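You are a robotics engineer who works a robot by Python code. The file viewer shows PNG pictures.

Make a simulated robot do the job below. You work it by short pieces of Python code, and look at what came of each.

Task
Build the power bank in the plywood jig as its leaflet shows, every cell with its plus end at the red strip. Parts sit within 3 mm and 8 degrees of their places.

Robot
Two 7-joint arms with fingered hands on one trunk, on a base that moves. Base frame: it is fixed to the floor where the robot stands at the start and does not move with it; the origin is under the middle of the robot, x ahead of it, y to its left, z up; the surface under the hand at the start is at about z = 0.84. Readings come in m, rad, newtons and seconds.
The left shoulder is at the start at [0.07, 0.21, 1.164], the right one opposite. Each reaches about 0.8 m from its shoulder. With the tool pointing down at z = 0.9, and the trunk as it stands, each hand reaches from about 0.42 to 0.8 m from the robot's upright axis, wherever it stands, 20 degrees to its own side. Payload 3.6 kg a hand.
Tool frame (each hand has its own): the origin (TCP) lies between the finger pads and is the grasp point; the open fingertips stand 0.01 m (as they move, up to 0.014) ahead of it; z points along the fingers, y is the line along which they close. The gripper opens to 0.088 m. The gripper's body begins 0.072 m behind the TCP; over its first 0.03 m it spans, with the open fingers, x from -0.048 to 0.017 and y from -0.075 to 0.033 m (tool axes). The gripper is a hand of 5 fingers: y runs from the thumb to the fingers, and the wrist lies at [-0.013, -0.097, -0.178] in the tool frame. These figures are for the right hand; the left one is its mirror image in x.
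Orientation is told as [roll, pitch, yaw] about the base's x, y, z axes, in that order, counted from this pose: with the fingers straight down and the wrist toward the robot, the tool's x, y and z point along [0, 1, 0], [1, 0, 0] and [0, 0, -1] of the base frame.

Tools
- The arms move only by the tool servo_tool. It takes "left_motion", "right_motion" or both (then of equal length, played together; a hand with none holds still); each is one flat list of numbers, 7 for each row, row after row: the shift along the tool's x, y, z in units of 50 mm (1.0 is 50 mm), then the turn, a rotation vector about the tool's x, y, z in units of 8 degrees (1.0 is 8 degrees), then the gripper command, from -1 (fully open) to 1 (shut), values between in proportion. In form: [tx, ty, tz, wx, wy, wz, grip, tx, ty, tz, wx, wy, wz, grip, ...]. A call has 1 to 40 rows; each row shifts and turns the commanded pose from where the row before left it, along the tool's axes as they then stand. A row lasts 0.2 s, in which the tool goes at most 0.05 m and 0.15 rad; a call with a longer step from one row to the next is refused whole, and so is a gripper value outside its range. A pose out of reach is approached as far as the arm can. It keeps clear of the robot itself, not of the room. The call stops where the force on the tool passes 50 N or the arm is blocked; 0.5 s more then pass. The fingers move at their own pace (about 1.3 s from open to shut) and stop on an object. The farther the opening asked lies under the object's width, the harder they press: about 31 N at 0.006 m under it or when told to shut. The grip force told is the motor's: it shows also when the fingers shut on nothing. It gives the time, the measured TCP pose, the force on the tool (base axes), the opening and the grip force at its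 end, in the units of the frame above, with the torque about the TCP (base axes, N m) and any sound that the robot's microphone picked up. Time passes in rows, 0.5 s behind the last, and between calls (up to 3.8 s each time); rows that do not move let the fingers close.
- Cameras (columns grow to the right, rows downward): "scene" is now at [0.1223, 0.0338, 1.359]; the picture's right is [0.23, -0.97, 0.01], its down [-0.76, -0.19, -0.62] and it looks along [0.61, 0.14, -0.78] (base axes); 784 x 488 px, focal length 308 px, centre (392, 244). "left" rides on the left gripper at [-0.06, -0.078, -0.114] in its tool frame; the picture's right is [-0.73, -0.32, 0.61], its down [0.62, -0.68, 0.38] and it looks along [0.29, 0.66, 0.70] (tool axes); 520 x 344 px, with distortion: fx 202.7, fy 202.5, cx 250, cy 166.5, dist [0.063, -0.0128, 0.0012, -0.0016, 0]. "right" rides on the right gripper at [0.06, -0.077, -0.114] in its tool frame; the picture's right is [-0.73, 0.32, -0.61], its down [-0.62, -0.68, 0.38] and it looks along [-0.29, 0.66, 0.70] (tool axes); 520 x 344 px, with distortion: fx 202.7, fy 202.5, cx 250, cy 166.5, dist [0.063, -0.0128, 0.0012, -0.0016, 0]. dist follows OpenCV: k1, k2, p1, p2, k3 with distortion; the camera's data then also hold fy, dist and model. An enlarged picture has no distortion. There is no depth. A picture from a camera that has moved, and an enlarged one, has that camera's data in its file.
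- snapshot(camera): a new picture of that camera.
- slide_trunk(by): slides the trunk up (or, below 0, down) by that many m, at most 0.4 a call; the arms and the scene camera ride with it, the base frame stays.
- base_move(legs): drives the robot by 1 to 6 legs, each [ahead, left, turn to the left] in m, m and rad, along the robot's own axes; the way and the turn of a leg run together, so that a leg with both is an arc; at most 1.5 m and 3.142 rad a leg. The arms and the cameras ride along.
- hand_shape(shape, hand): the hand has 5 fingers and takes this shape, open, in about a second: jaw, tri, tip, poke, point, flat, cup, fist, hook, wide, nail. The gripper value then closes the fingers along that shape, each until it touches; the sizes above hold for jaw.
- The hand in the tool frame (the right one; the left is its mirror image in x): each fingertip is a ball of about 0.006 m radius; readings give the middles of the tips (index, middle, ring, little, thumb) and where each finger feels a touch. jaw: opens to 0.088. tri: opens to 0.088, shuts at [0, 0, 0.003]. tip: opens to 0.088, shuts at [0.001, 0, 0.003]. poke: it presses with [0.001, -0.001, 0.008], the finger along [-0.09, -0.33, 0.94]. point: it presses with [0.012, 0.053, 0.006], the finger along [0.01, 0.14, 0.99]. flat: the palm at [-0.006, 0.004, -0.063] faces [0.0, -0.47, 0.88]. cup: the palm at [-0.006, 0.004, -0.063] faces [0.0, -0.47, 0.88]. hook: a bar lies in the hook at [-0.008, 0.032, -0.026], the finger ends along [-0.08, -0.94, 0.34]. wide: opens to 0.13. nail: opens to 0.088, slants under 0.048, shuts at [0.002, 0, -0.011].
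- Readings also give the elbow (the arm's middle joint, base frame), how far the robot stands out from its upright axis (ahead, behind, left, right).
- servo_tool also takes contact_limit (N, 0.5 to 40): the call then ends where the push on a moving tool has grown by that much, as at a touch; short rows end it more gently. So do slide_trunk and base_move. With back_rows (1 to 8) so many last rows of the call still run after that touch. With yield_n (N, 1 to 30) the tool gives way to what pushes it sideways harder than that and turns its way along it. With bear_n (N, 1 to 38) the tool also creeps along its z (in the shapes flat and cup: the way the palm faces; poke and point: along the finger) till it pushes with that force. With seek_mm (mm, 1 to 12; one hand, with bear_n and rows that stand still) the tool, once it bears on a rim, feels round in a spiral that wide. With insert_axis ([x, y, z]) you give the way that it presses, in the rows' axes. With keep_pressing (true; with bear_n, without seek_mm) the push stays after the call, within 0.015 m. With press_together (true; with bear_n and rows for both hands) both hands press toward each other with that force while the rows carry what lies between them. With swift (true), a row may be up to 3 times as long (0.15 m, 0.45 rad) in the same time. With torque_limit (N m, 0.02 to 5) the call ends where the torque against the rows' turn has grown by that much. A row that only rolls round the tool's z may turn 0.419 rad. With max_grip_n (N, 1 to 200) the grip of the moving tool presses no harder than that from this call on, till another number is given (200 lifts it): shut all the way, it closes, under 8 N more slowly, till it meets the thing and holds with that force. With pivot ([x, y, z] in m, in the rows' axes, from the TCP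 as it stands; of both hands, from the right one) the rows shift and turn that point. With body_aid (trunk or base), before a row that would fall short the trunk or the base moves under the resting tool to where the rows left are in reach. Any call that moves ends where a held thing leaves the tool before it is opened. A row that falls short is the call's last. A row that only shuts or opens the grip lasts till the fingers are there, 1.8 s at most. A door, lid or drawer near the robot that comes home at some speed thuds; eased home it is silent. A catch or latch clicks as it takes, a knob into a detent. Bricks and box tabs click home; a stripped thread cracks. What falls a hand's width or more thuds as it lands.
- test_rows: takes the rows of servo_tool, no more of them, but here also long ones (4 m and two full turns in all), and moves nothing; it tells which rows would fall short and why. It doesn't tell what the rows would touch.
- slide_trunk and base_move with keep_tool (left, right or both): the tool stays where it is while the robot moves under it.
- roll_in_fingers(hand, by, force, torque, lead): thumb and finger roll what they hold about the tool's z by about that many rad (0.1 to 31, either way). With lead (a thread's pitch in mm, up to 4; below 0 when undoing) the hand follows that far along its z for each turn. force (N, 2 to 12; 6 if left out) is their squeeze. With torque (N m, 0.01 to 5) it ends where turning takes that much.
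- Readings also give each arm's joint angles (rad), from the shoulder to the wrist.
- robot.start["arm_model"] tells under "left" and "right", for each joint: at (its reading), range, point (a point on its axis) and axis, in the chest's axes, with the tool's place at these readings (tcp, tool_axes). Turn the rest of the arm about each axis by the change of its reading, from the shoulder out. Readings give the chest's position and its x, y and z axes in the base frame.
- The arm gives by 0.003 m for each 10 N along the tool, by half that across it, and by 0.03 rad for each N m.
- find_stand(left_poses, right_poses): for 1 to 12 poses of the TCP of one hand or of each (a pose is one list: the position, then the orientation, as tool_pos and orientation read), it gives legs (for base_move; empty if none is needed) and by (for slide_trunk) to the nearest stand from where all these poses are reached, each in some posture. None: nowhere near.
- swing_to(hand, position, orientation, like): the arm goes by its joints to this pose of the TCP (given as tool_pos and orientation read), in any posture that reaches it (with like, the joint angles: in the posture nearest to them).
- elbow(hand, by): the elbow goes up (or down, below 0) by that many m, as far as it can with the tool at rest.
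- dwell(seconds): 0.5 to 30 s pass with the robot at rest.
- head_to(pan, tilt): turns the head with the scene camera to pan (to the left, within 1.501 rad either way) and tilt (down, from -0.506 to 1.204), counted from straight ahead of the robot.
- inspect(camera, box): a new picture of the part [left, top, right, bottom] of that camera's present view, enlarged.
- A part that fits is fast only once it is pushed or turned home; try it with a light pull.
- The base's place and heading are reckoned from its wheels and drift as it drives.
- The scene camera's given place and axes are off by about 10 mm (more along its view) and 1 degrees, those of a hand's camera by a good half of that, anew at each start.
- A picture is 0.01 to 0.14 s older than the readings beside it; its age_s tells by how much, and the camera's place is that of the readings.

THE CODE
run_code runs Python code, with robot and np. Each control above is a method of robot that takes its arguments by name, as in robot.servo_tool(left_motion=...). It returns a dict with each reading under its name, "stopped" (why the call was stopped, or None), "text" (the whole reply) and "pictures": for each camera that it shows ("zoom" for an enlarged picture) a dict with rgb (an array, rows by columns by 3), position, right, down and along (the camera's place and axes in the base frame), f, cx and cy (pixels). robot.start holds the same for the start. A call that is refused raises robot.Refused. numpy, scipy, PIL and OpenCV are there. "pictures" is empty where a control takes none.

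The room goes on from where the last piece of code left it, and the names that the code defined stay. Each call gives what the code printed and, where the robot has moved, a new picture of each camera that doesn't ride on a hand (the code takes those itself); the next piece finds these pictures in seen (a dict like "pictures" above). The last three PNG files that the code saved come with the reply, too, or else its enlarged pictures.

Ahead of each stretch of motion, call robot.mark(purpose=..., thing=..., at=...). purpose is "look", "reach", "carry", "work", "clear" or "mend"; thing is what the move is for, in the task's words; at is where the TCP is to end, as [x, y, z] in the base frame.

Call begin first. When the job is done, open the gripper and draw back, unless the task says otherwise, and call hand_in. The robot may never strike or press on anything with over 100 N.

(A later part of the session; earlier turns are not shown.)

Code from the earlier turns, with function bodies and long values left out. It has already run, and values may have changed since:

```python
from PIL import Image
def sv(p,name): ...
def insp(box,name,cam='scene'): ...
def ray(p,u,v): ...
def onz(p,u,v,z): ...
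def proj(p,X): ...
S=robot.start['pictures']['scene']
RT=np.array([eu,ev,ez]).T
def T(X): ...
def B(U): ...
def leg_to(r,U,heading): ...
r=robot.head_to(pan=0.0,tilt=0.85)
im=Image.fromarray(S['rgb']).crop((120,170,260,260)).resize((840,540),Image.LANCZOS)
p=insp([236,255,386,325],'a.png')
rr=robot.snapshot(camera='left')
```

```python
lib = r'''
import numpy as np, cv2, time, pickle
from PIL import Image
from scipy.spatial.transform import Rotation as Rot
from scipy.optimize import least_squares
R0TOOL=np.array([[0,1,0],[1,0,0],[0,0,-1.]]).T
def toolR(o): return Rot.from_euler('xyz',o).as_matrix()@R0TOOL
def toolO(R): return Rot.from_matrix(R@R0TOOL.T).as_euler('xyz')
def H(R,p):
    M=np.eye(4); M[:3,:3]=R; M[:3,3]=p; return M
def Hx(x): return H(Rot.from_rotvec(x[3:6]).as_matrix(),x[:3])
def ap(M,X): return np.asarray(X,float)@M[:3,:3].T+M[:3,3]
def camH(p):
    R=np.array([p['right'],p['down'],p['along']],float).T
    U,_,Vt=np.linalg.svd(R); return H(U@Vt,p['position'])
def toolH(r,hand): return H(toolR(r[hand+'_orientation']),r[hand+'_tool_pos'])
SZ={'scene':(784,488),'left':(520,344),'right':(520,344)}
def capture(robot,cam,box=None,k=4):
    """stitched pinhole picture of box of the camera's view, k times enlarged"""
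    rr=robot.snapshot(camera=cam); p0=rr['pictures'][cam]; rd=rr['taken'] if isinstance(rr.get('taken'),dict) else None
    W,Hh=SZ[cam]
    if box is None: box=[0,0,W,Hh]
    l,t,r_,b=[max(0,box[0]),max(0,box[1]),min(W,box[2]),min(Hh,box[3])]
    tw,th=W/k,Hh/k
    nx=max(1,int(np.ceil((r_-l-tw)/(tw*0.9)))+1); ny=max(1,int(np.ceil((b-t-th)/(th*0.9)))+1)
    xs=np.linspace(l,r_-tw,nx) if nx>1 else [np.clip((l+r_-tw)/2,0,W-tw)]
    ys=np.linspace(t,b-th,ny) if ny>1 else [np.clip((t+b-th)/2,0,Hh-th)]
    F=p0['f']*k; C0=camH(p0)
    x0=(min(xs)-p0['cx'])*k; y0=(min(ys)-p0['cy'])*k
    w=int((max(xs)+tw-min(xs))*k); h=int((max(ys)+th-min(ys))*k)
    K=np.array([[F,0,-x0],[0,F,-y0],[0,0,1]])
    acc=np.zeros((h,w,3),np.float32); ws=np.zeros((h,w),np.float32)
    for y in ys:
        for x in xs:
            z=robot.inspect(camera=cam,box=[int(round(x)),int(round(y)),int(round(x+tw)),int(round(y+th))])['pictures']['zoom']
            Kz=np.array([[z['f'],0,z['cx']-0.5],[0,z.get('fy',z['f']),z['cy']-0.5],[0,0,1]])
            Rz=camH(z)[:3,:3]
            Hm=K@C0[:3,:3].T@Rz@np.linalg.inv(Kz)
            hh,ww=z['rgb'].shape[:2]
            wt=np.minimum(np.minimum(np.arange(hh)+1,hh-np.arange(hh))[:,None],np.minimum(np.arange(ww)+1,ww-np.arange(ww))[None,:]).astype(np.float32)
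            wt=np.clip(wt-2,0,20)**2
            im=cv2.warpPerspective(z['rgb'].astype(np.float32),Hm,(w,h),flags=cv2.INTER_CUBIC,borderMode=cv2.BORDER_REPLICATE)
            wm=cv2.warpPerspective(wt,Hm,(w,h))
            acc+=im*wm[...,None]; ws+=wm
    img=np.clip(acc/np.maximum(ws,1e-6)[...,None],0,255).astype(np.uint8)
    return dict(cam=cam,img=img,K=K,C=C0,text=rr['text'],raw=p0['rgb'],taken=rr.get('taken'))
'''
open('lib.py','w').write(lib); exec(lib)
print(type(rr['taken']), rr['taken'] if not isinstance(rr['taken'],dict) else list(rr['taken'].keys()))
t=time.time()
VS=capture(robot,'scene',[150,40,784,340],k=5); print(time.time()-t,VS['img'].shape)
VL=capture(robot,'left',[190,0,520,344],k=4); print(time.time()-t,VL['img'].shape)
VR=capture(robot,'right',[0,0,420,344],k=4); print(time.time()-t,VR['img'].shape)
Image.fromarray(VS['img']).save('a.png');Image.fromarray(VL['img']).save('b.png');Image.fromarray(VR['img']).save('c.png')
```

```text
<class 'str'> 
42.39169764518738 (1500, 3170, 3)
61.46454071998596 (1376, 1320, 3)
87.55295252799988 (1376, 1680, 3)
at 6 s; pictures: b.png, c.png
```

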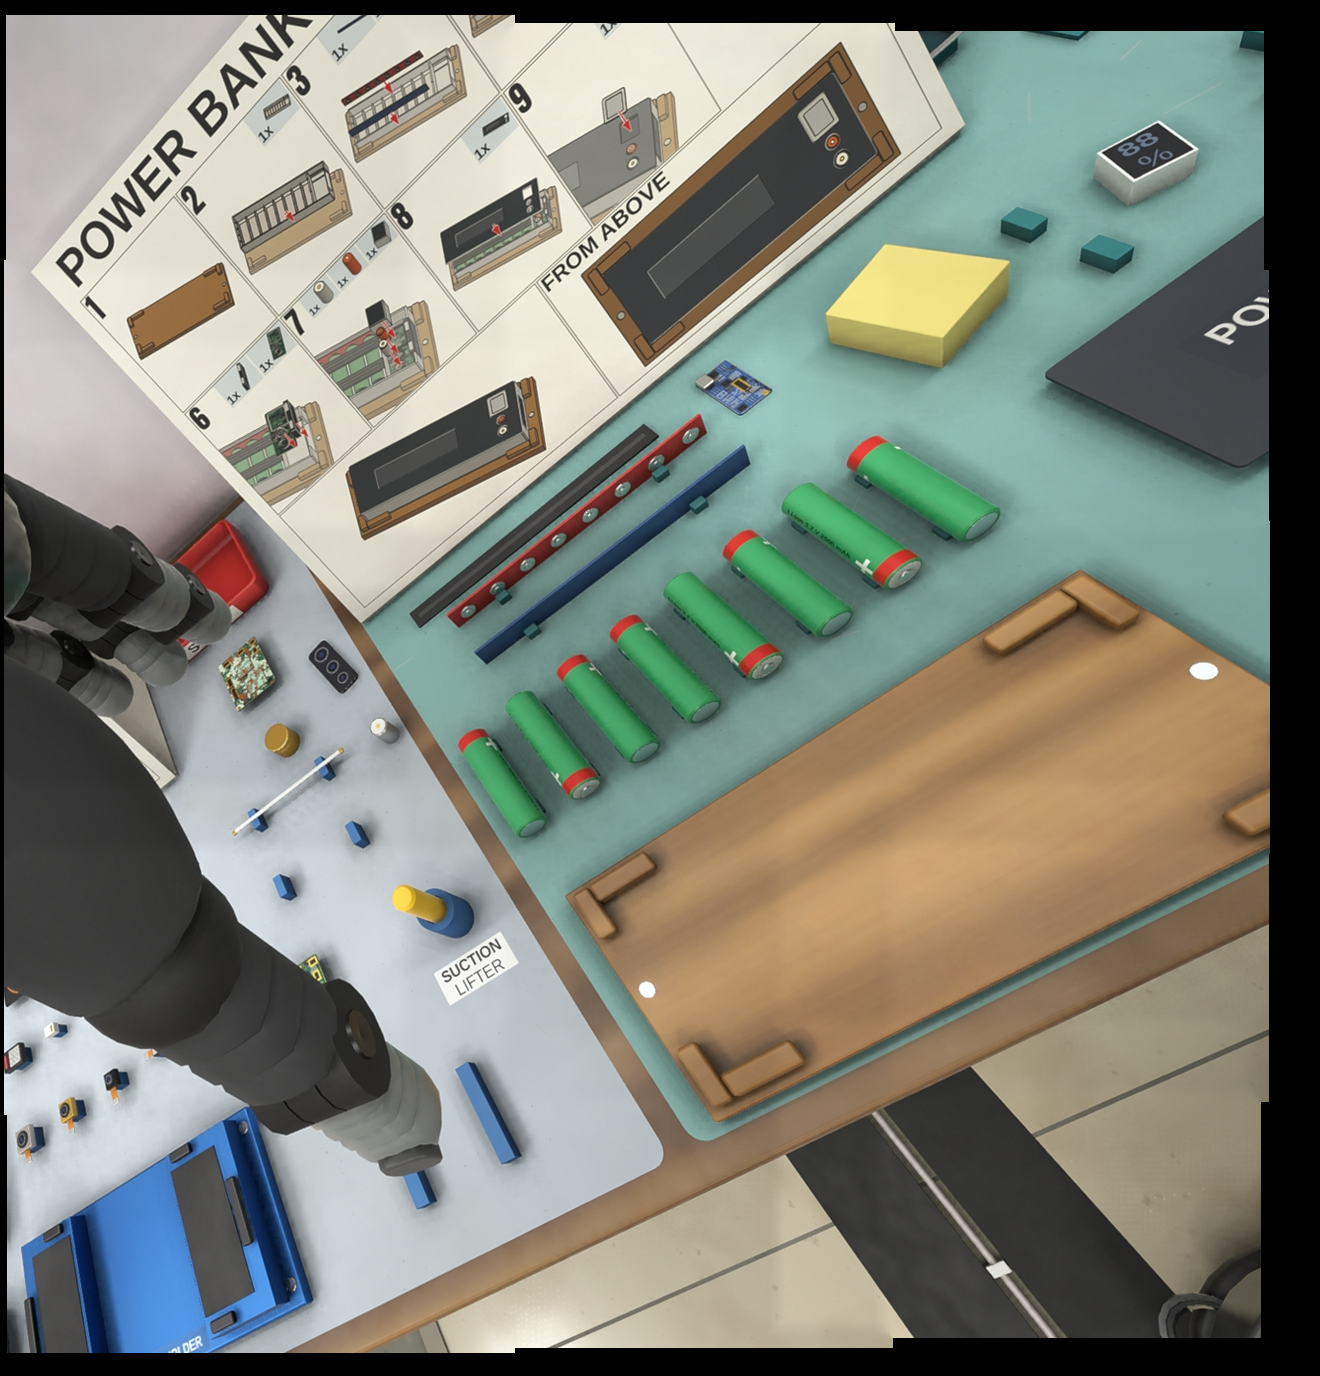

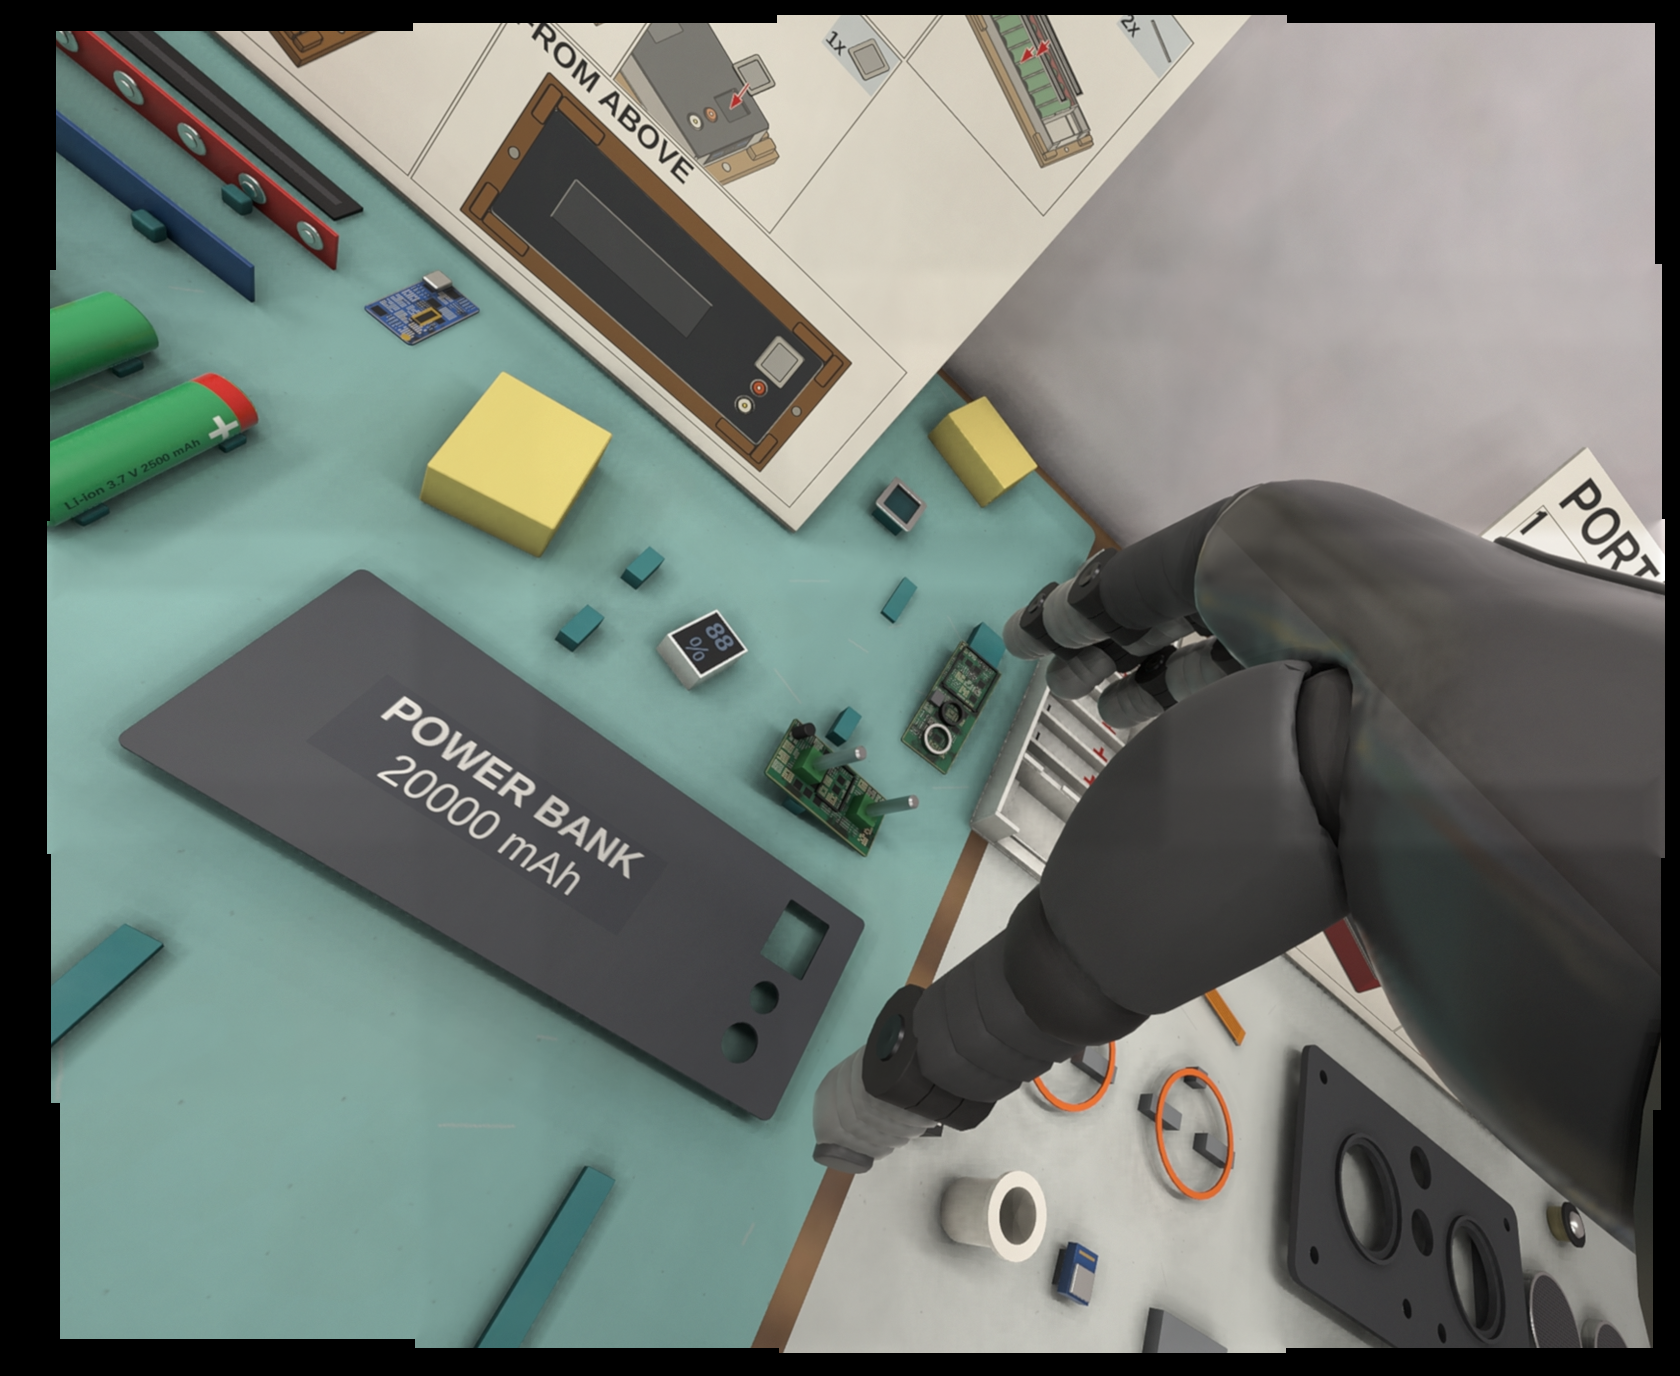

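```python
lib2 = r'''
def parse(text):
    import ast
    d={}
    for l in text.split('\n'):
        if ': ' in l:
            k,v=l.split(': ',1)
            try: d[k]=ast.literal_eval(v)
            except Exception: d[k]=v
    return d
def Cw(V): return STAND[V['stand']]@V['C']@Hx(MOUNT[V['cam']])@Hx(V.get('dx',np.zeros(6)))
def pv(V,X):
    q=ap(np.linalg.inv(Cw(V)),X)@V['K'].T
    return q[...,:2]/q[...,2:3]
def rayv(V,uv):
    uv=np.asarray(uv,float); C=Cw(V)
    d=np.concatenate([uv,np.ones(uv.shape[:-1]+(1,))],-1)@np.linalg.inv(V['K']).T@C[:3,:3].T
    return C[:3,3],d/np.linalg.norm(d,axis=-1,keepdims=True)
def hit(V,uv,z):
    o,d=rayv(V,uv); return o+d*((z-o[2])/d[...,2:3])
def tri(obs):
    A=np.zeros((3,3)); b=np.zeros(3)
    for V,uv in obs:
        o,d=rayv(V,uv); M=np.eye(3)-np.outer(d,d); A+=M; b+=M@o
    X=np.linalg.solve(A,b)
    return X,[float(np.linalg.norm(np.cross(X-rayv(V,uv)[0],rayv(V,uv)[1]))) for V,uv in obs]
def planeH(V,o,ex,ey,res):
    Ci=np.linalg.inv(Cw(V))
    return V['K']@np.array([Ci[:3,:3]@np.array(ex)*res,Ci[:3,:3]@np.array(ey)*res,ap(Ci,o)]).T
def rect(V,o,ex,ey,w,h,res):
    Hm=planeH(V,o,ex,ey,res); W_,H_=int(round(w/res)),int(round(h/res))
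    im=cv2.warpPerspective(V['img'],Hm,(W_,H_),flags=cv2.INTER_CUBIC|cv2.WARP_INVERSE_MAP)
    yy,xx=np.mgrid[0:H_,0:W_]; im[(Hm[2,0]*xx+Hm[2,1]*yy+Hm[2,2])<=0.01]=0
    return im,Hm
def hp(Hm,p):
    q=np.concatenate([p,np.ones(np.shape(p)[:-1]+(1,))],-1)@Hm.T; return q[...,:2]/q[...,2:3]
def match(A,Bv,pl,res=0.0005,half=14,search=40,thr=0.9,n=400):
    o,ex,ey,w,h=pl
    ia,Ha=rect(A,o,ex,ey,w,h,res); ib,Hb=rect(Bv,o,ex,ey,w,h,res)
    ga=cv2.GaussianBlur(cv2.cvtColor(ia,cv2.COLOR_RGB2GRAY).astype(np.float32),(0,0),1.2); gb=cv2.GaussianBlur(cv2.cvtColor(ib,cv2.COLOR_RGB2GRAY).astype(np.float32),(0,0),1.2)
    ma=cv2.erode((ia.max(2)>3).astype(np.uint8),np.ones((2*half+5,)*2,np.uint8)); mb=cv2.erode((ib.max(2)>3).astype(np.uint8),np.ones((2*half+5,)*2,np.uint8))
    pts=cv2.goodFeaturesToTrack(ga,n,0.03,half,mask=ma*mb,blockSize=9)
    out=[]
    if pts is None: return out
    for x,y in pts[:,0].astype(int):
        if min(x,y)<half or x+half>=ga.shape[1] or y+half>=ga.shape[0]: continue
        t=ga[y-half:y+half+1,x-half:x+half+1]
        x0=max(0,x-half-search); y0=max(0,y-half-search)
        s=gb[y0:y+half+search+1,x0:x+half+search+1]
        c=cv2.matchTemplate(s,t,cv2.TM_CCOEFF_NORMED)
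        j,i=np.unravel_index(np.argmax(c),c.shape)
        if c[j,i]<thr or i in(0,c.shape[1]-1) or j in(0,c.shape[0]-1): continue
        c2=c.copy(); c2[max(0,j-5):j+6,max(0,i-5):i+6]=-1
        if c2.max()>c[j,i]-0.04: continue
        g=np.array([c[j,i+1]-c[j,i-1],c[j+1,i]-c[j-1,i]])/2
        hxy=(c[j+1,i+1]+c[j-1,i-1]-c[j+1,i-1]-c[j-1,i+1])/4
        Hs=np.array([[c[j,i+1]-2*c[j,i]+c[j,i-1],hxy],[hxy,c[j+1,i]-2*c[j,i]+c[j-1,i]]])
        ev_=np.linalg.eigvalsh(Hs)
        if ev_[1]>-1e-3: continue
        dd=-np.linalg.solve(Hs,g)
        if np.abs(dd).max()>1: continue
        out.append((hp(Ha,np.array([x,y],float)),hp(Hb,np.array([x0+i+half,y0+j+half])+dd)))
    return out
def triM(A,Bv,ua,ub):
    oa,da=rayv(A,ua); ob,db=rayv(Bv,ub)
    n=np.cross(da,db); nn=np.linalg.norm(n,axis=1); w=ob-oa
    ta=np.einsum('ij,ij->i',np.cross(w,db),n)/nn**2; tb=np.einsum('ij,ij->i',np.cross(w,da),n)/nn**2
    X=(oa+da*ta[:,None]+ob+db*tb[:,None])/2
    return X,(n@w)/nn,np.hypot(ta,tb)
'''
open('lib2.py','w').write(lib2); exec(lib2)
MOUNT={c:np.zeros(6) for c in SZ}
STAND={1:H(RT.T,np.zeros(3))}
for V in (VS,VL,VR): V['stand']=1; V['rd']=parse(V['text'])
# leaflet corners
def s2(u,v): return hp(VS['K'],np.array([(u-392)/307.8,(v-244)/307.8]))
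for n,a,b in [('BL',s2(271,193),(362,622)),('TL',s2(254.5,58),(32,272)),('BR',s2(442,195),(963,126))]:
    print(n,tri([(VS,a),(VL,b)]))
print(tri([(VS,s2(442,195)),(VR,(797,529))]))
```

```text
BL (array([ 0.574 , -0.2314,  0.9059]), [0.003221027028135986, 0.0032210270281357433])
TL (array([ 0.6961, -0.2331,  1.1395]), [0.004748672135866148, 0.004748672135866367])
BR (array([ 0.6181, -0.6321,  0.8628]), [0.0014137679610160172, 0.0014137679610160816])
(array([ 0.5806, -0.6279,  0.8925]), [0.00338573133584744, 0.003385731335847494])
at 6 s; pictures: none, as the robot has not moved
```

```python
bl=hit(VS,s2(271,193),0.845); br=hit(VS,s2(442,195),0.845); print(bl,br)
o,d=rayv(VS,s2(254.5,58)); tl=o+d*(bl[1]-o[1])/d[1]; print(tl)
o,d=rayv(VS,s2(448,57)); tr=o+d*(br[1]-o[1])/d[1]; print(tr)
ex=(br-bl)/np.linalg.norm(br-bl); ey=(bl+br-tl-tr); ey-=ex*(ex@ey); Lh=np.linalg.norm(ey)/2; ey/=np.linalg.norm(ey)
PL_leaf=(bl-ey*Lh,ex,ey,np.linalg.norm(br-bl),Lh); print(PL_leaf)
def PLz(z,u0,u1,v0,v1): return (np.array([u1,v1,z]),np.array([0,-1.,0]),np.array([-1.,0,0]),v1-v0,u1-u0)
ims=[rect(V,*PL_leaf,0.0008)[0] for V in (VS,VL,VR)]
Image.fromarray(np.hstack(ims)).save('a.png')
ims=[rect(V,*PLz(0.845,0.27,0.8,-1.0,-0.1),0.001)[0] for V in (VS,VL,VR)]
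Image.fromarray(np.vstack(ims)).save('b.png')
```

```text
[ 0.6437 -0.1923  0.845 ] [ 0.6416 -0.6371  0.845 ]
[ 0.7962 -0.1923  1.1124]
[ 0.8308 -0.6371  1.1055]
(array([ 0.8145, -0.1931,  1.1089]), array([-0.0047, -1.    ,  0.    ]), array([-0.5433,  0.0025, -0.8395]), np.float64(0.44480217288740137), np.float64(0.3143895991537902))
at 6 s; pictures: a.png, b.png
```

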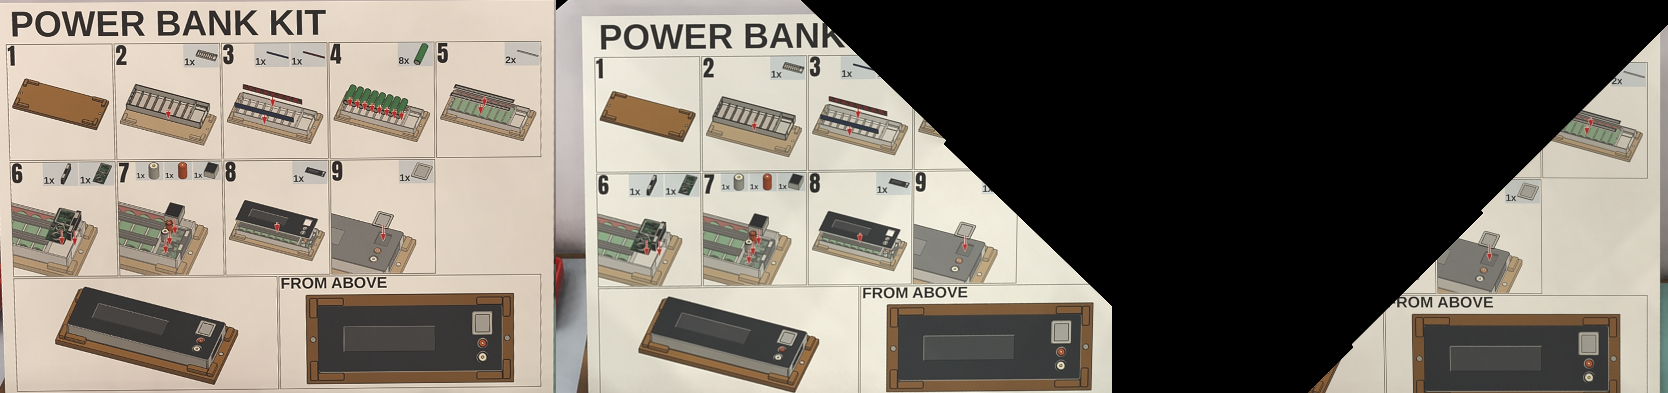

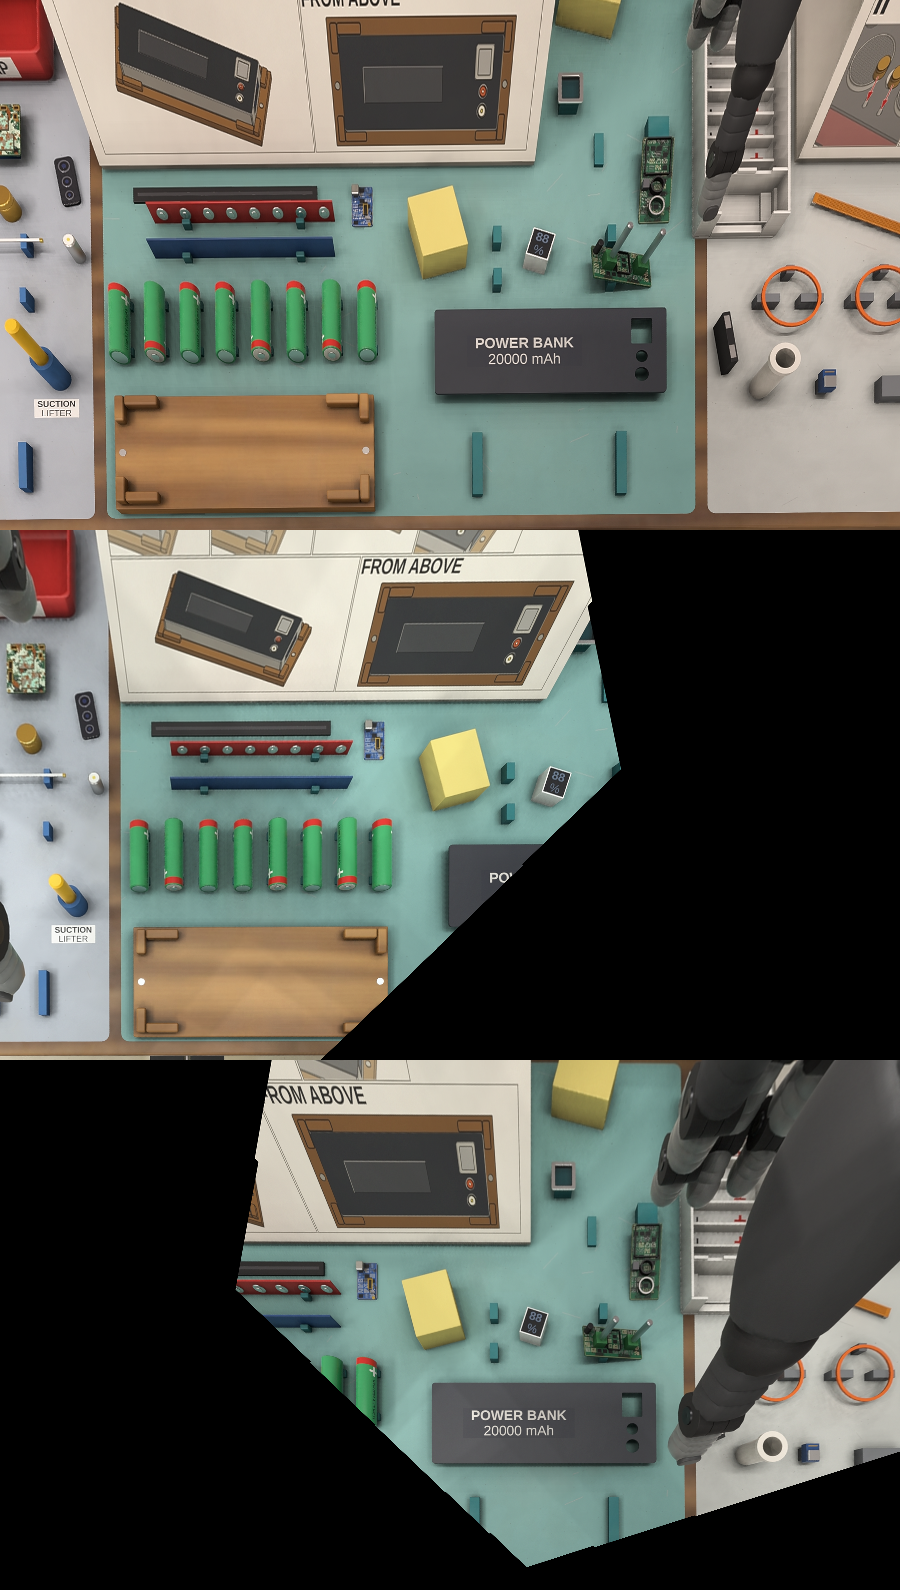

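```python
lib3 = r'''
def add_matches(a,b,pl,**kw):
    m=match(VIEWS[a],VIEWS[b],pl,**kw); n=0
    if not m: return 0
    ua=np.array([x[0] for x in m]); ub=np.array([x[1] for x in m])
    X,e,_=triM(VIEWS[a],VIEWS[b],ua,ub)
    for p,q in zip(ua,ub):
        key=(a,round(p[0],1),round(p[1],1))
        TR.setdefault(key,{a:p})[b]=q; n+=1
    return n
def ba(free_mounts=('scene','left','right'),free_stands=(),free_views=None,verbose=True,sig=0.0005,extra=None):
    keys=[k for k in TR if len([v for v in TR[k] if v in VIEWS])>=2]
    vn=sorted({v for k in keys for v in TR[k] if v in VIEWS}); vi={v:i for i,v in enumerate(vn)}
    ti=[];vv=[];dc=[]
    for i,k in enumerate(keys):
        for v,uv in TR[k].items():
            if v not in VIEWS: continue
            d=np.linalg.inv(VIEWS[v]['K'])@np.array([uv[0],uv[1],1]); ti.append(i); vv.append(vi[v]); dc.append(d/np.linalg.norm(d))
    ti=np.array(ti);vv=np.array(vv);dc=np.array(dc)
    fv=vn if free_views is None else [v for v in free_views if v in vi]
    S0={s:STAND[s].copy() for s in free_stands}
    x0=np.concatenate([MOUNT[c] for c in free_mounts]+[VIEWS[v].get('dx',np.zeros(6)) for v in fv]+[np.zeros(6) for s in free_stands])
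    def setx(x):
        j=0; pr=[]
        for c in free_mounts:
            MOUNT[c]=x[j:j+6].copy(); j+=6
            pr.append(MOUNT[c]/(np.array([.006,.006,.012,.012,.012,.012]) if c=='scene' else np.array([.004,.004,.007,.007,.007,.007])))
        for v in fv:
            VIEWS[v]['dx']=x[j:j+6].copy(); j+=6
            pr.append(VIEWS[v]['dx']/np.array([.0005]*3+[.002]*3))
        for s in free_stands:
            y=x[j:j+6]; j+=6; c0=np.array([0.45,-0.5,0.85])
            STAND[s]=H(np.eye(3),c0)@Hx(y)@H(np.eye(3),-c0)@S0[s]
            pr.append(y/np.array([.03,.03,1e-5,1e-5,1e-5,.03]))
        return np.concatenate(pr) if pr else np.zeros(0)
    def geo():
        Cs=np.array([Cw(VIEWS[v]) for v in vn]); o=Cs[vv,:3,3]; d=np.einsum('nij,nj->ni',Cs[vv,:3,:3],dc)
        M=np.eye(3)[None]-d[:,:,None]*d[:,None,:]; w=np.ones(len(ti))
        for it in range(2):
            A=np.zeros((len(keys),3,3))+1e-9*np.eye(3); b=np.zeros((len(keys),3))
            np.add.at(A,ti,M*w[:,None,None]); np.add.at(b,ti,np.einsum('nij,nj->ni',M,o)*w[:,None])
            X=np.linalg.solve(A,b[...,None])[...,0]; dist=np.maximum(np.linalg.norm(X[ti]-o,axis=1),0.05); w=1/dist**2
        e=np.einsum('nij,nj->ni',M,X[ti]-o)/dist[:,None]
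        return X,e
    def f(x):
        pr=setx(x); X,e=geo(); e=e/sig; n=np.linalg.norm(e,axis=1,keepdims=True)+1e-9
        e=e*np.sqrt(np.log1p(n**2))/n
        ex_=extra(dict(zip(keys,X))) if extra else np.zeros(0)
        return np.concatenate([e.ravel()*0.6,pr,ex_])
    s=least_squares(f,x0,x_scale=0.001,max_nfev=40)
    setx(s.x); X,e=geo(); n=np.linalg.norm(e,axis=1)
    cov=np.linalg.inv(s.jac.T@s.jac); sd=np.sqrt(np.diag(cov))
    if verbose:
        for v in vn: print(v,(vv==vi[v]).sum(),'med mrad %.2f'%(1e3*np.median(n[vv==vi[v]])),'dx',np.round(1e3*VIEWS[v].get('dx',np.zeros(6)),1))
        for j,c in enumerate(free_mounts): print(c,np.round(1e3*MOUNT[c],1),'+-',np.round(1e3*sd[6*j:6*j+6],1))
    err=np.zeros(len(keys)); np.maximum.at(err,ti,n)
    return dict(zip(keys,X)),dict(zip(keys,err))
'''
open('lib3.py','w').write(lib3); exec(lib3)
VIEWS={'S1':VS,'L1':VL,'R1':VR}; TR={}
PL_mat=PLz(0.845,0.27,0.8,-1.0,-0.05)
for b in ('L1','R1'):
    print(add_matches('S1',b,PL_leaf,res=0.0006,search=60),add_matches('S1',b,PL_mat,res=0.0006,search=50,n=800))
XS,ER=ba(sig=0.002)
XS,ER=ba()
```

```text
196 94
26 83
L1 290 med mrad 0.04 dx [-0.   0.1  0.  -0.4 -0.1  0.3]
R1 109 med mrad 0.15 dx [ 0.1  0.  -0.   0.2  0.4 -0.1]
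S1 359 med mrad 0.08 dx [ 0.  -0.   0.  -0.2  0.1  0.1]
scene [ 0.3 -1.2 17.7 -8.2  3.6  4.9] +- [3.6 4.  5.6 6.1 5.5 5.1]
left [-0.2  3.3  1.4 -5.  -1.8  4. ] +- [3.6 3.2 4.6 5.4 5.5 4.8]
right [ 3.3  0.3 -3.1  3.   5.3 -0.6] +- [3.4 3.2 5.6 5.6 6.  4.9]
L1 290 med mrad 0.03 dx [-0.   0.   0.  -0.5 -0.1  0.4]
R1 109 med mrad 0.07 dx [ 0.   0.  -0.   0.4  0.7 -0.1]
S1 359 med mrad 0.05 dx [ 0.  -0.   0.  -0.3  0.1  0.1]
scene [  1.4  -3.   16.8 -11.2   2.1   5.2] +- [3.1 3.3 5.2 5.1 4.9 4.9]
left [-0.8  3.1  1.3 -6.1 -1.6  4.6] +- [3.5 3.  4.5 4.8 4.8 4.6]
right [ 2.1  1.1 -2.9  4.6  8.7 -0.8] +- [3.2 3.  5.5 4.8 4.9 4.7]
at 6 s; pictures: none, as the robot has not moved
```

```python
from PIL import ImageDraw
def top(V,z,u0,u1,v0,v1,res=0.0002,grid=0.01,marks=(),name=None):
    im,Hm=rect(V,*PLz(z,u0,u1,v0,v1),res); I=Image.fromarray(im); d=ImageDraw.Draw(I,'RGBA')
    if grid:
        for u in np.arange(np.ceil(u0/grid),u1/grid+1e-6)*grid:
            y=(u1-u)/res; d.line([(0,y),(I.width,y)],fill=(255,255,0,50)); d.text((1,y-11),'%d'%round(u*1000),fill=(255,255,0,255))
        for v in np.arange(np.ceil(v0/grid),v1/grid+1e-6)*grid:
            x=(v1-v)/res; d.line([(x,0),(x,I.height)],fill=(255,255,0,50)); d.text((x+2,0),'%d'%round(v*1000),fill=(255,255,0,255))
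    for m in marks:
        x=(v1-m[1])/res; y=(u1-m[0])/res; d.line([(x-4,y),(x+4,y)],fill=(255,0,255,255)); d.line([(x,y-4),(x,y+4)],fill=(255,0,255,255))
        if len(m)>3: d.text((x+3,y+2),str(m[3]),fill=(255,0,255,255))
    if name: I.save(name)
    return I
pts=[(*X,'%.1f'%(X[2]*1000-800)) for k,X in XS.items() if X[2]<0.88 and ER[k]<0.0006 and X[0]<0.66]
top(VS,0.845,0.27,0.7,-0.95,-0.08,res=0.0005,grid=0,marks=pts,name='a.png')
def TW(r,hand,stand): return STAND[stand]@toolH(r,hand)
def overlay(V,segs=(),balls=(),box=None,name=None,scale=1,pad=40):
    P=[pv(V,np.array(s)) for s in segs]; 
    Bs=[(pv(V,np.array(c)),V['K'][0,0]*rad/ap(np.linalg.inv(Cw(V)),c)[2]) for c,rad in balls]
    if box is None:
        al=np.vstack(P+[b[0][None] for b in Bs]); box=[*(al.min(0)-pad),*(al.max(0)+pad)]
    box=[int(b) for b in box]
    I=Image.fromarray(V['img']).crop(box); I=I.resize((int(I.width*scale),int(I.height*scale)),Image.BICUBIC); d=ImageDraw.Draw(I,'RGBA')
    f=lambda p:((p[0]+0.5-box[0])*scale-0.5,(p[1]+0.5-box[1])*scale-0.5)
    for p in P: d.line([f(q) for q in p],fill=(255,0,255,200),width=1)
    for c,rad in Bs:
        x,y=f(c); rad*=scale; d.ellipse([x-rad,y-rad,x+rad,y+rad],outline=(255,255,0,255)); d.ellipse([x-1,y-1,x+1,y+1],fill=(255,255,0,255))
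    if name: I.save(name)
    return I
def hcat(ims,name):
    W=sum(i.width for i in ims); Hh=max(i.height for i in ims); I=Image.new('RGB',(W,Hh)); x=0
    for i in ims: I.paste(i,(x,0)); x+=i.width
    I.save(name); return I
def vcat(ims,name):
    W=max(i.width for i in ims); Hh=sum(i.height for i in ims); I=Image.new('RGB',(W,Hh)); y=0
    for i in ims: I.paste(i,(0,y)); y+=i.height
    I.save(name); return I
def tips(V,hand): return ap(TW(V['rd'],hand,V['stand']),np.array(V['rd'][hand+'_fingertips']))
hcat([overlay(VR,balls=[(c,0.006) for c in tips(VR,'right')],pad=90),overlay(VS,balls=[(c,0.006) for c in tips(VS,'right')],pad=90,scale=1.5),overlay(VL,balls=[(c,0.006) for c in tips(VL,'left')],pad=90)],'b.png')
```

```text
Traceback (most recent call last):
  File "code17", line 40, in <module>
    hcat([overlay(VR,balls=[(c,0.006) for c in tips(VR,'right')],pad=90),overlay(VS,balls=[(c,0.006) for c in tips(VS,'right')],pad=90,scale=1.5),overlay(VL,balls=[(c,0.006) for c in tips(VL,'left')],pad=90)],'b.png')
                                               ~~~~^^^^^^^^^^^^
  File "code17", line 39, in tips
    def tips(V,hand): return ap(TW(V['rd'],hand,V['stand']),np.array(V['rd'][hand+'_fingertips']))
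                                ~~^^^^^^^^^^^^^^^^^^^^^^^^^
  File "code17", line 17, in TW
    def TW(r,hand,stand): return STAND[stand]@toolH(r,hand)
                                              ~~~~~^^^^^^^^
KeyError: 'right_orientation'
at 6 s; pictures: a.png
```

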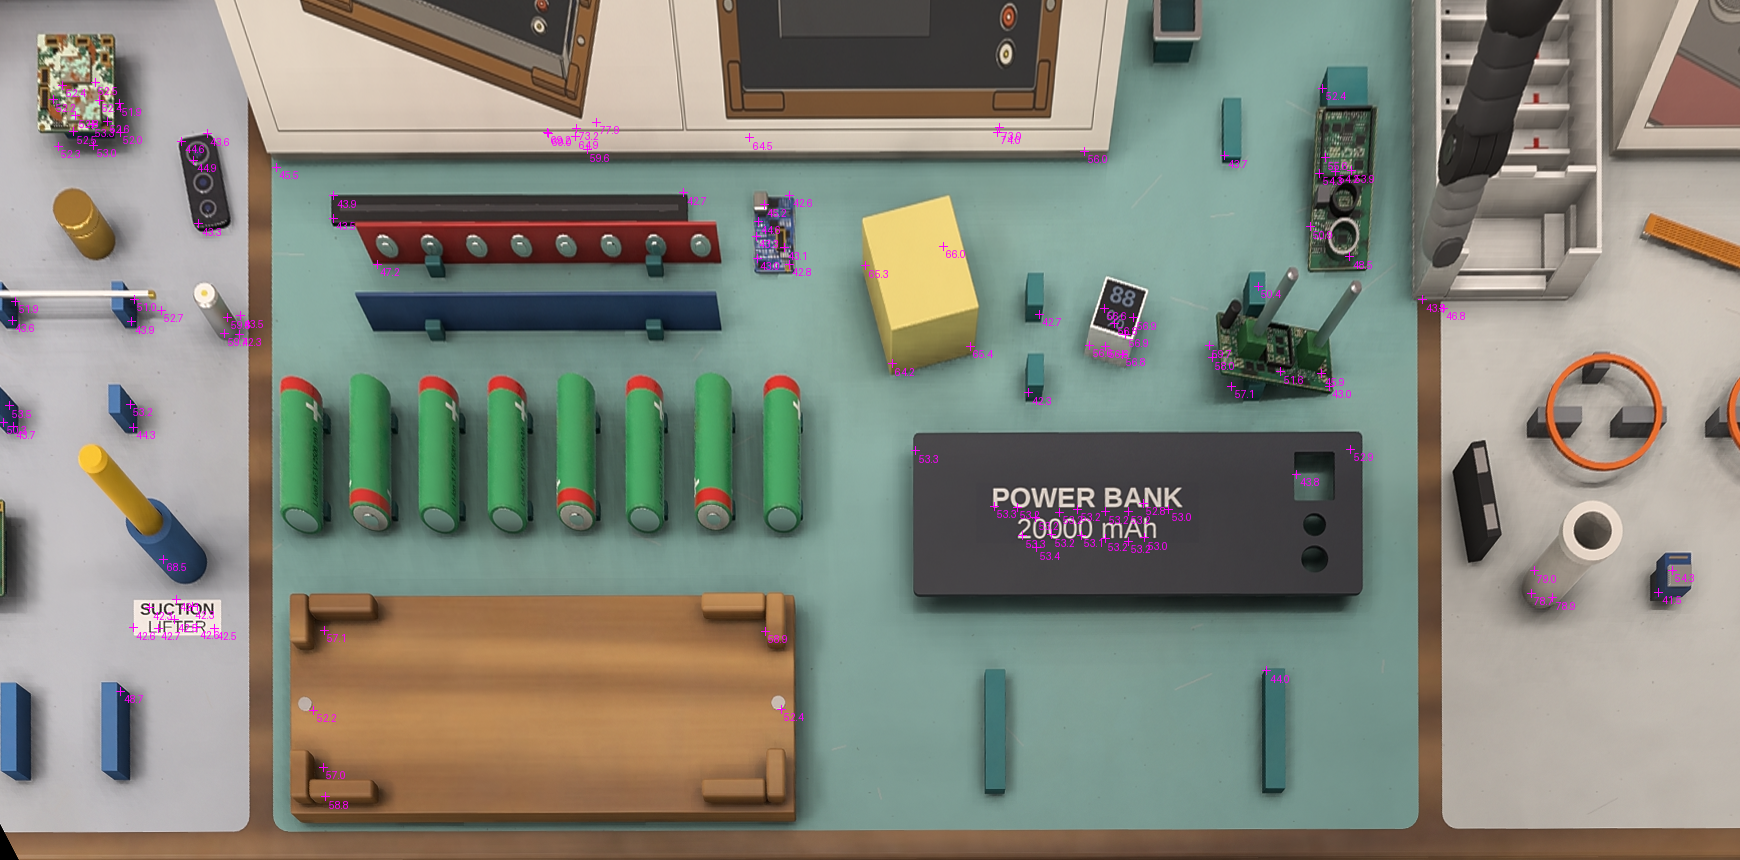

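```python
for V in (VS,VL,VR): V['rd']={k:v for k,v in r.items() if k not in('pictures','text')}
for V,h in ((VR,'right'),(VL,'left')):
    print(np.linalg.inv(toolH(V['rd'],h))@V['C'])
hcat([overlay(VR,balls=[(c,0.006) for c in tips(VR,'right')],pad=90),overlay(VS,balls=[(c,0.006) for c in tips(VS,'right')],pad=90,scale=1.5),overlay(VL,balls=[(c,0.006) for c in tips(VL,'left')],pad=90)],'b.png')
```

```text
[[-0.7254 -0.6244 -0.2898  0.0595]
 [ 0.3232 -0.6806  0.6575 -0.0768]
 [-0.6078  0.3833  0.6955 -0.1135]
 [ 0.      0.      0.      1.    ]]
[[-0.7251  0.624   0.2915 -0.0608]
 [-0.3221 -0.6813  0.6573 -0.0767]
 [ 0.6087  0.3827  0.695  -0.113 ]
 [ 0.      0.      0.      1.    ]]
at 6 s; pictures: b.png
```

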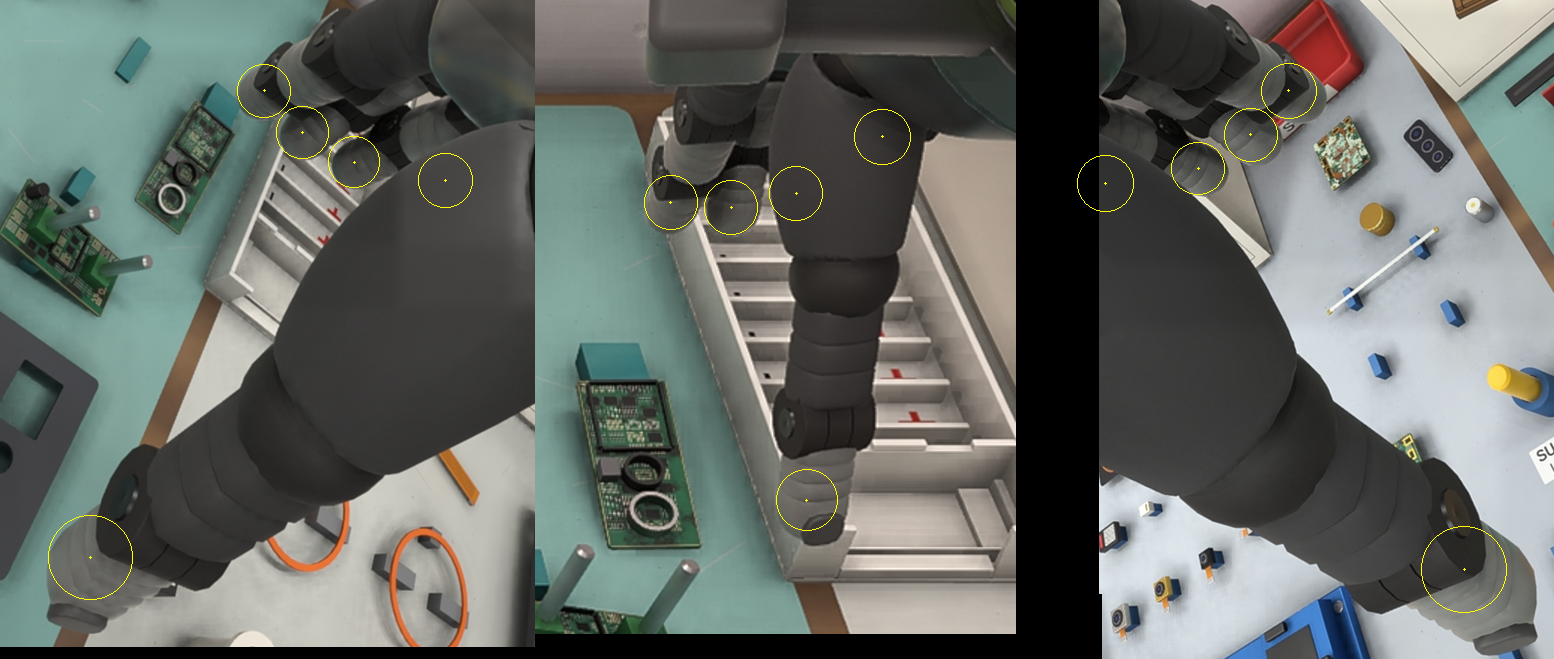

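```python
lib4 = r'''
def fk(hand,q,full=False):
    m=AM[hand]; M=np.eye(4); pts=[]; axs=[]
    for i in range(7):
        a=np.array(m['axis'][i],float); a/=np.linalg.norm(a); p=np.array(m['point'][i],float)
        pts.append(ap(M,p)); axs.append(M[:3,:3]@a)
        R=Rot.from_rotvec(a*(q[i]-m['at'][i])).as_matrix(); M=M@H(R,p-R@p)
    U,_,Vt=np.linalg.svd(np.array(m['tool_axes'],float).T)
    Tt=M@H(U@Vt,m['tcp'])
    return (Tt,np.array(pts),np.array(axs)) if full else Tt
def chestH(r): 
    U,_,Vt=np.linalg.svd(np.array(r['chest axes'],float).T); return H(U@Vt,r['chest position'])
def ik(hand,Tc,q0,iters=60,center=0.02):
    rg=np.array(AM[hand]['range']); q=np.array(q0,float); mid=rg.mean(1); hw=(rg[:,1]-rg[:,0])/2
    for it in range(iters):
        Tt,p,a=fk(hand,q,True)
        e=np.concatenate([Tc[:3,3]-Tt[:3,3],0.2*Rot.from_matrix(Tc[:3,:3]@Tt[:3,:3].T).as_rotvec()])
        J=np.vstack([np.cross(a,Tt[:3,3]-p).T,0.2*a.T])
        Jp=J.T@np.linalg.inv(J@J.T+1e-4*np.eye(6))
        g=-((q-mid)/hw)**7
        dq=Jp@e+(np.eye(7)-Jp@J)@g*(center*10 if it<iters-8 else 0)
        dq*=min(1,0.3/max(1e-9,np.abs(dq).max())); q=np.clip(q+dq,rg[:,0]+0.02,rg[:,1]-0.02)
    return q,np.linalg.norm(e)
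def PW(p,yaw=0,pitch=0,roll=0):
    """tool pose in the table frame; yaw in degrees, pitch/roll about the table's v/u axes after the yaw"""
    R=Rot.from_euler('x',roll,degrees=True).as_matrix()@Rot.from_euler('y',pitch,degrees=True).as_matrix()@Rot.from_euler('z',yaw,degrees=True).as_matrix()@R0TOOL
    return H(R,p)
def interp(A,Bm,n):
    rv=Rot.from_matrix(Bm[:3,:3]@A[:3,:3].T).as_rotvec()
    return [H(Rot.from_rotvec(rv*t).as_matrix()@A[:3,:3],A[:3,3]+(Bm[:3,3]-A[:3,3])*t) for t in np.arange(1,n+1)/n]
def sim(hand,poses,base,q0,zc=1.1634,head=0,verbose=True):
    Cc=np.linalg.inv(H(Rot.from_euler('z',head).as_matrix(),[base[0],base[1],zc])); q=np.array(q0); rg=np.array(AM[hand]['range'])
    cur=np.linalg.inv(Cc)@fk(hand,q); out=[]
    for P in poses:
        worst=0
        for X in interp(cur,P,8):
            q,e=ik(hand,Cc@X,q,iters=25); worst=max(worst,e)
        cur=P; mg=np.minimum(q-rg[:,0],rg[:,1]-q)
        el=ap(np.linalg.inv(Cc),fk(hand,q,True)[1][3])
        if verbose: print(hand,P[:3,3],'err %.3f worst %.3f'%(e,worst),'q',np.round(q,2),'margin %.2f j%d'%(mg.min(),mg.argmin()+1),'elbow',np.round(el,2))
        out.append((q.copy(),e,worst,mg.min()))
    return out
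'''
open('lib4.py','w').write(lib4); exec(lib4)
AM=robot.start['arm_model']
for h in ('left','right'):
    print(chestH(r)@fk(h,r[h+'_joint angles'])-toolH(r,h))
print(T(r['chest position']))
qR=r['right_joint angles']; qL=r['left_joint angles']
for base in ([-0.12,-0.52],[-0.02,-0.52],[0.0,-0.6],[-0.02,-0.66]):
    print(base)
    sim('right',[PW([0.605,-0.83,0.95],-90),PW([0.605,-0.83,0.86],-90),PW([0.5,-0.6,0.95],-45),PW([0.35,-0.38,0.87],0)],base,qR)
```

```text
[[-0.0006 -0.0002 -0.0097  0.0127]
 [-0.0002  0.0006  0.0095 -0.0094]
 [ 0.012  -0.0063  0.     -0.0028]
 [ 0.      0.      0.      0.    ]]
[[-0.0033 -0.0011 -0.0127  0.011 ]
 [-0.0011  0.0034  0.0071 -0.0079]
 [ 0.0107 -0.0098  0.0001 -0.0091]
 [ 0.      0.      0.      0.    ]]
[-0.1184 -0.5183  1.1634]
[-0.12, -0.52]
right [ 0.605 -0.83   0.95 ] err 0.031 worst 0.031 q [ 1.62  0.13 -2.18  0.35 -1.63  1.39 -1.34] margin 0.02 j6 elbow [ 0.27 -0.76  1.16]
right [ 0.605 -0.83   0.86 ] err 0.037 worst 0.037 q [ 1.46  0.15 -2.04  0.35 -1.79  1.39 -1.25] margin 0.02 j6 elbow [ 0.26 -0.76  1.11]
right [ 0.5  -0.6   0.95] err 0.000 worst 0.017 q [ 1.93  0.08 -2.25  1.33 -1.67  1.3  -1.13] margin 0.11 j6 elbow [ 0.25 -0.75  1.25]
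right [ 0.35 -0.38  0.87] err 0.000 worst 0.000 q [ 1.73 -0.23 -2.09  1.54 -2.07  1.22 -1.16] margin 0.17 j2 elbow [ 0.25 -0.65  1.19]
[-0.02, -0.52]
right [ 0.605 -0.83   0.95 ] err 0.007 worst 0.007 q [ 1.96  0.33 -2.53  1.14 -1.4   1.39 -0.94] margin 0.02 j6 elbow [ 0.34 -0.83  1.25]
right [ 0.605 -0.83   0.86 ] err 0.002 worst 0.006 q [ 1.7   0.36 -2.35  1.04 -1.61  1.39 -0.88] margin 0.02 j6 elbow [ 0.35 -0.83  1.18]
right [ 0.5  -0.6   0.95] err 0.000 worst 0.000 q [ 2.13  0.11 -2.33  1.8  -1.64  1.27 -0.79] margin 0.14 j6 elbow [ 0.33 -0.76  1.3 ]
right [ 0.35 -0.38  0.87] err 0.000 worst 0.000 q [ 1.86 -0.35 -2.11  1.81 -2.01  1.29 -0.82] margin 0.05 j2 elbow [ 0.33 -0.61  1.22]
[0.0, -0.6]
right [ 0.605 -0.83   0.95 ] err 0.013 worst 0.013 q [ 2.01  0.16 -2.55  1.23 -1.27  1.39 -0.8 ] margin 0.02 j3 elbow [ 0.37 -0.86  1.27]
right [ 0.605 -0.83   0.86 ] err 0.003 worst 0.008 q [ 1.76  0.2  -2.44  1.14 -1.47  1.39 -0.71] margin 0.02 j6 elbow [ 0.38 -0.86  1.19]
right [ 0.5  -0.6   0.95] err 0.000 worst 0.001 q [ 2.13 -0.13 -2.28  1.66 -1.48  1.29 -0.75] margin 0.12 j6 elbow [ 0.34 -0.76  1.3 ]
right [ 0.35 -0.38  0.87] err 0.063 worst 0.063 q [ 1.66 -0.38 -1.99  1.52 -2.05  1.39 -0.97] margin 0.02 j2 elbow [ 0.35 -0.68  1.17]
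[-0.02, -0.66]
right [ 0.605 -0.83   0.95 ] err 0.036 worst 0.036 q [ 1.94 -0.03 -2.55  0.98 -1.14  1.39 -0.86] margin 0.02 j3 elbow [ 0.35 -0.86  1.24]
right [ 0.605 -0.83   0.86 ] err 0.014 worst 0.031 q [ 1.7  -0.02 -2.5   0.87 -1.32  1.39 -0.8 ] margin 0.02 j6 elbow [ 0.37 -0.86  1.17]
right [ 0.5  -0.6   0.95] err 0.000 worst 0.007 q [ 2.04 -0.29 -2.25  1.37 -1.42  1.36 -0.86] margin 0.06 j6 elbow [ 0.32 -0.78  1.27]
right [ 0.35 -0.38  0.87] err 0.136 worst 0.136 q [ 1.52 -0.38 -1.94  1.22 -2.13  1.39 -1.16] margin 0.02 j2 elbow [ 0.33 -0.74  1.13]
at 6 s; pictures: none, as the robot has not moved
```

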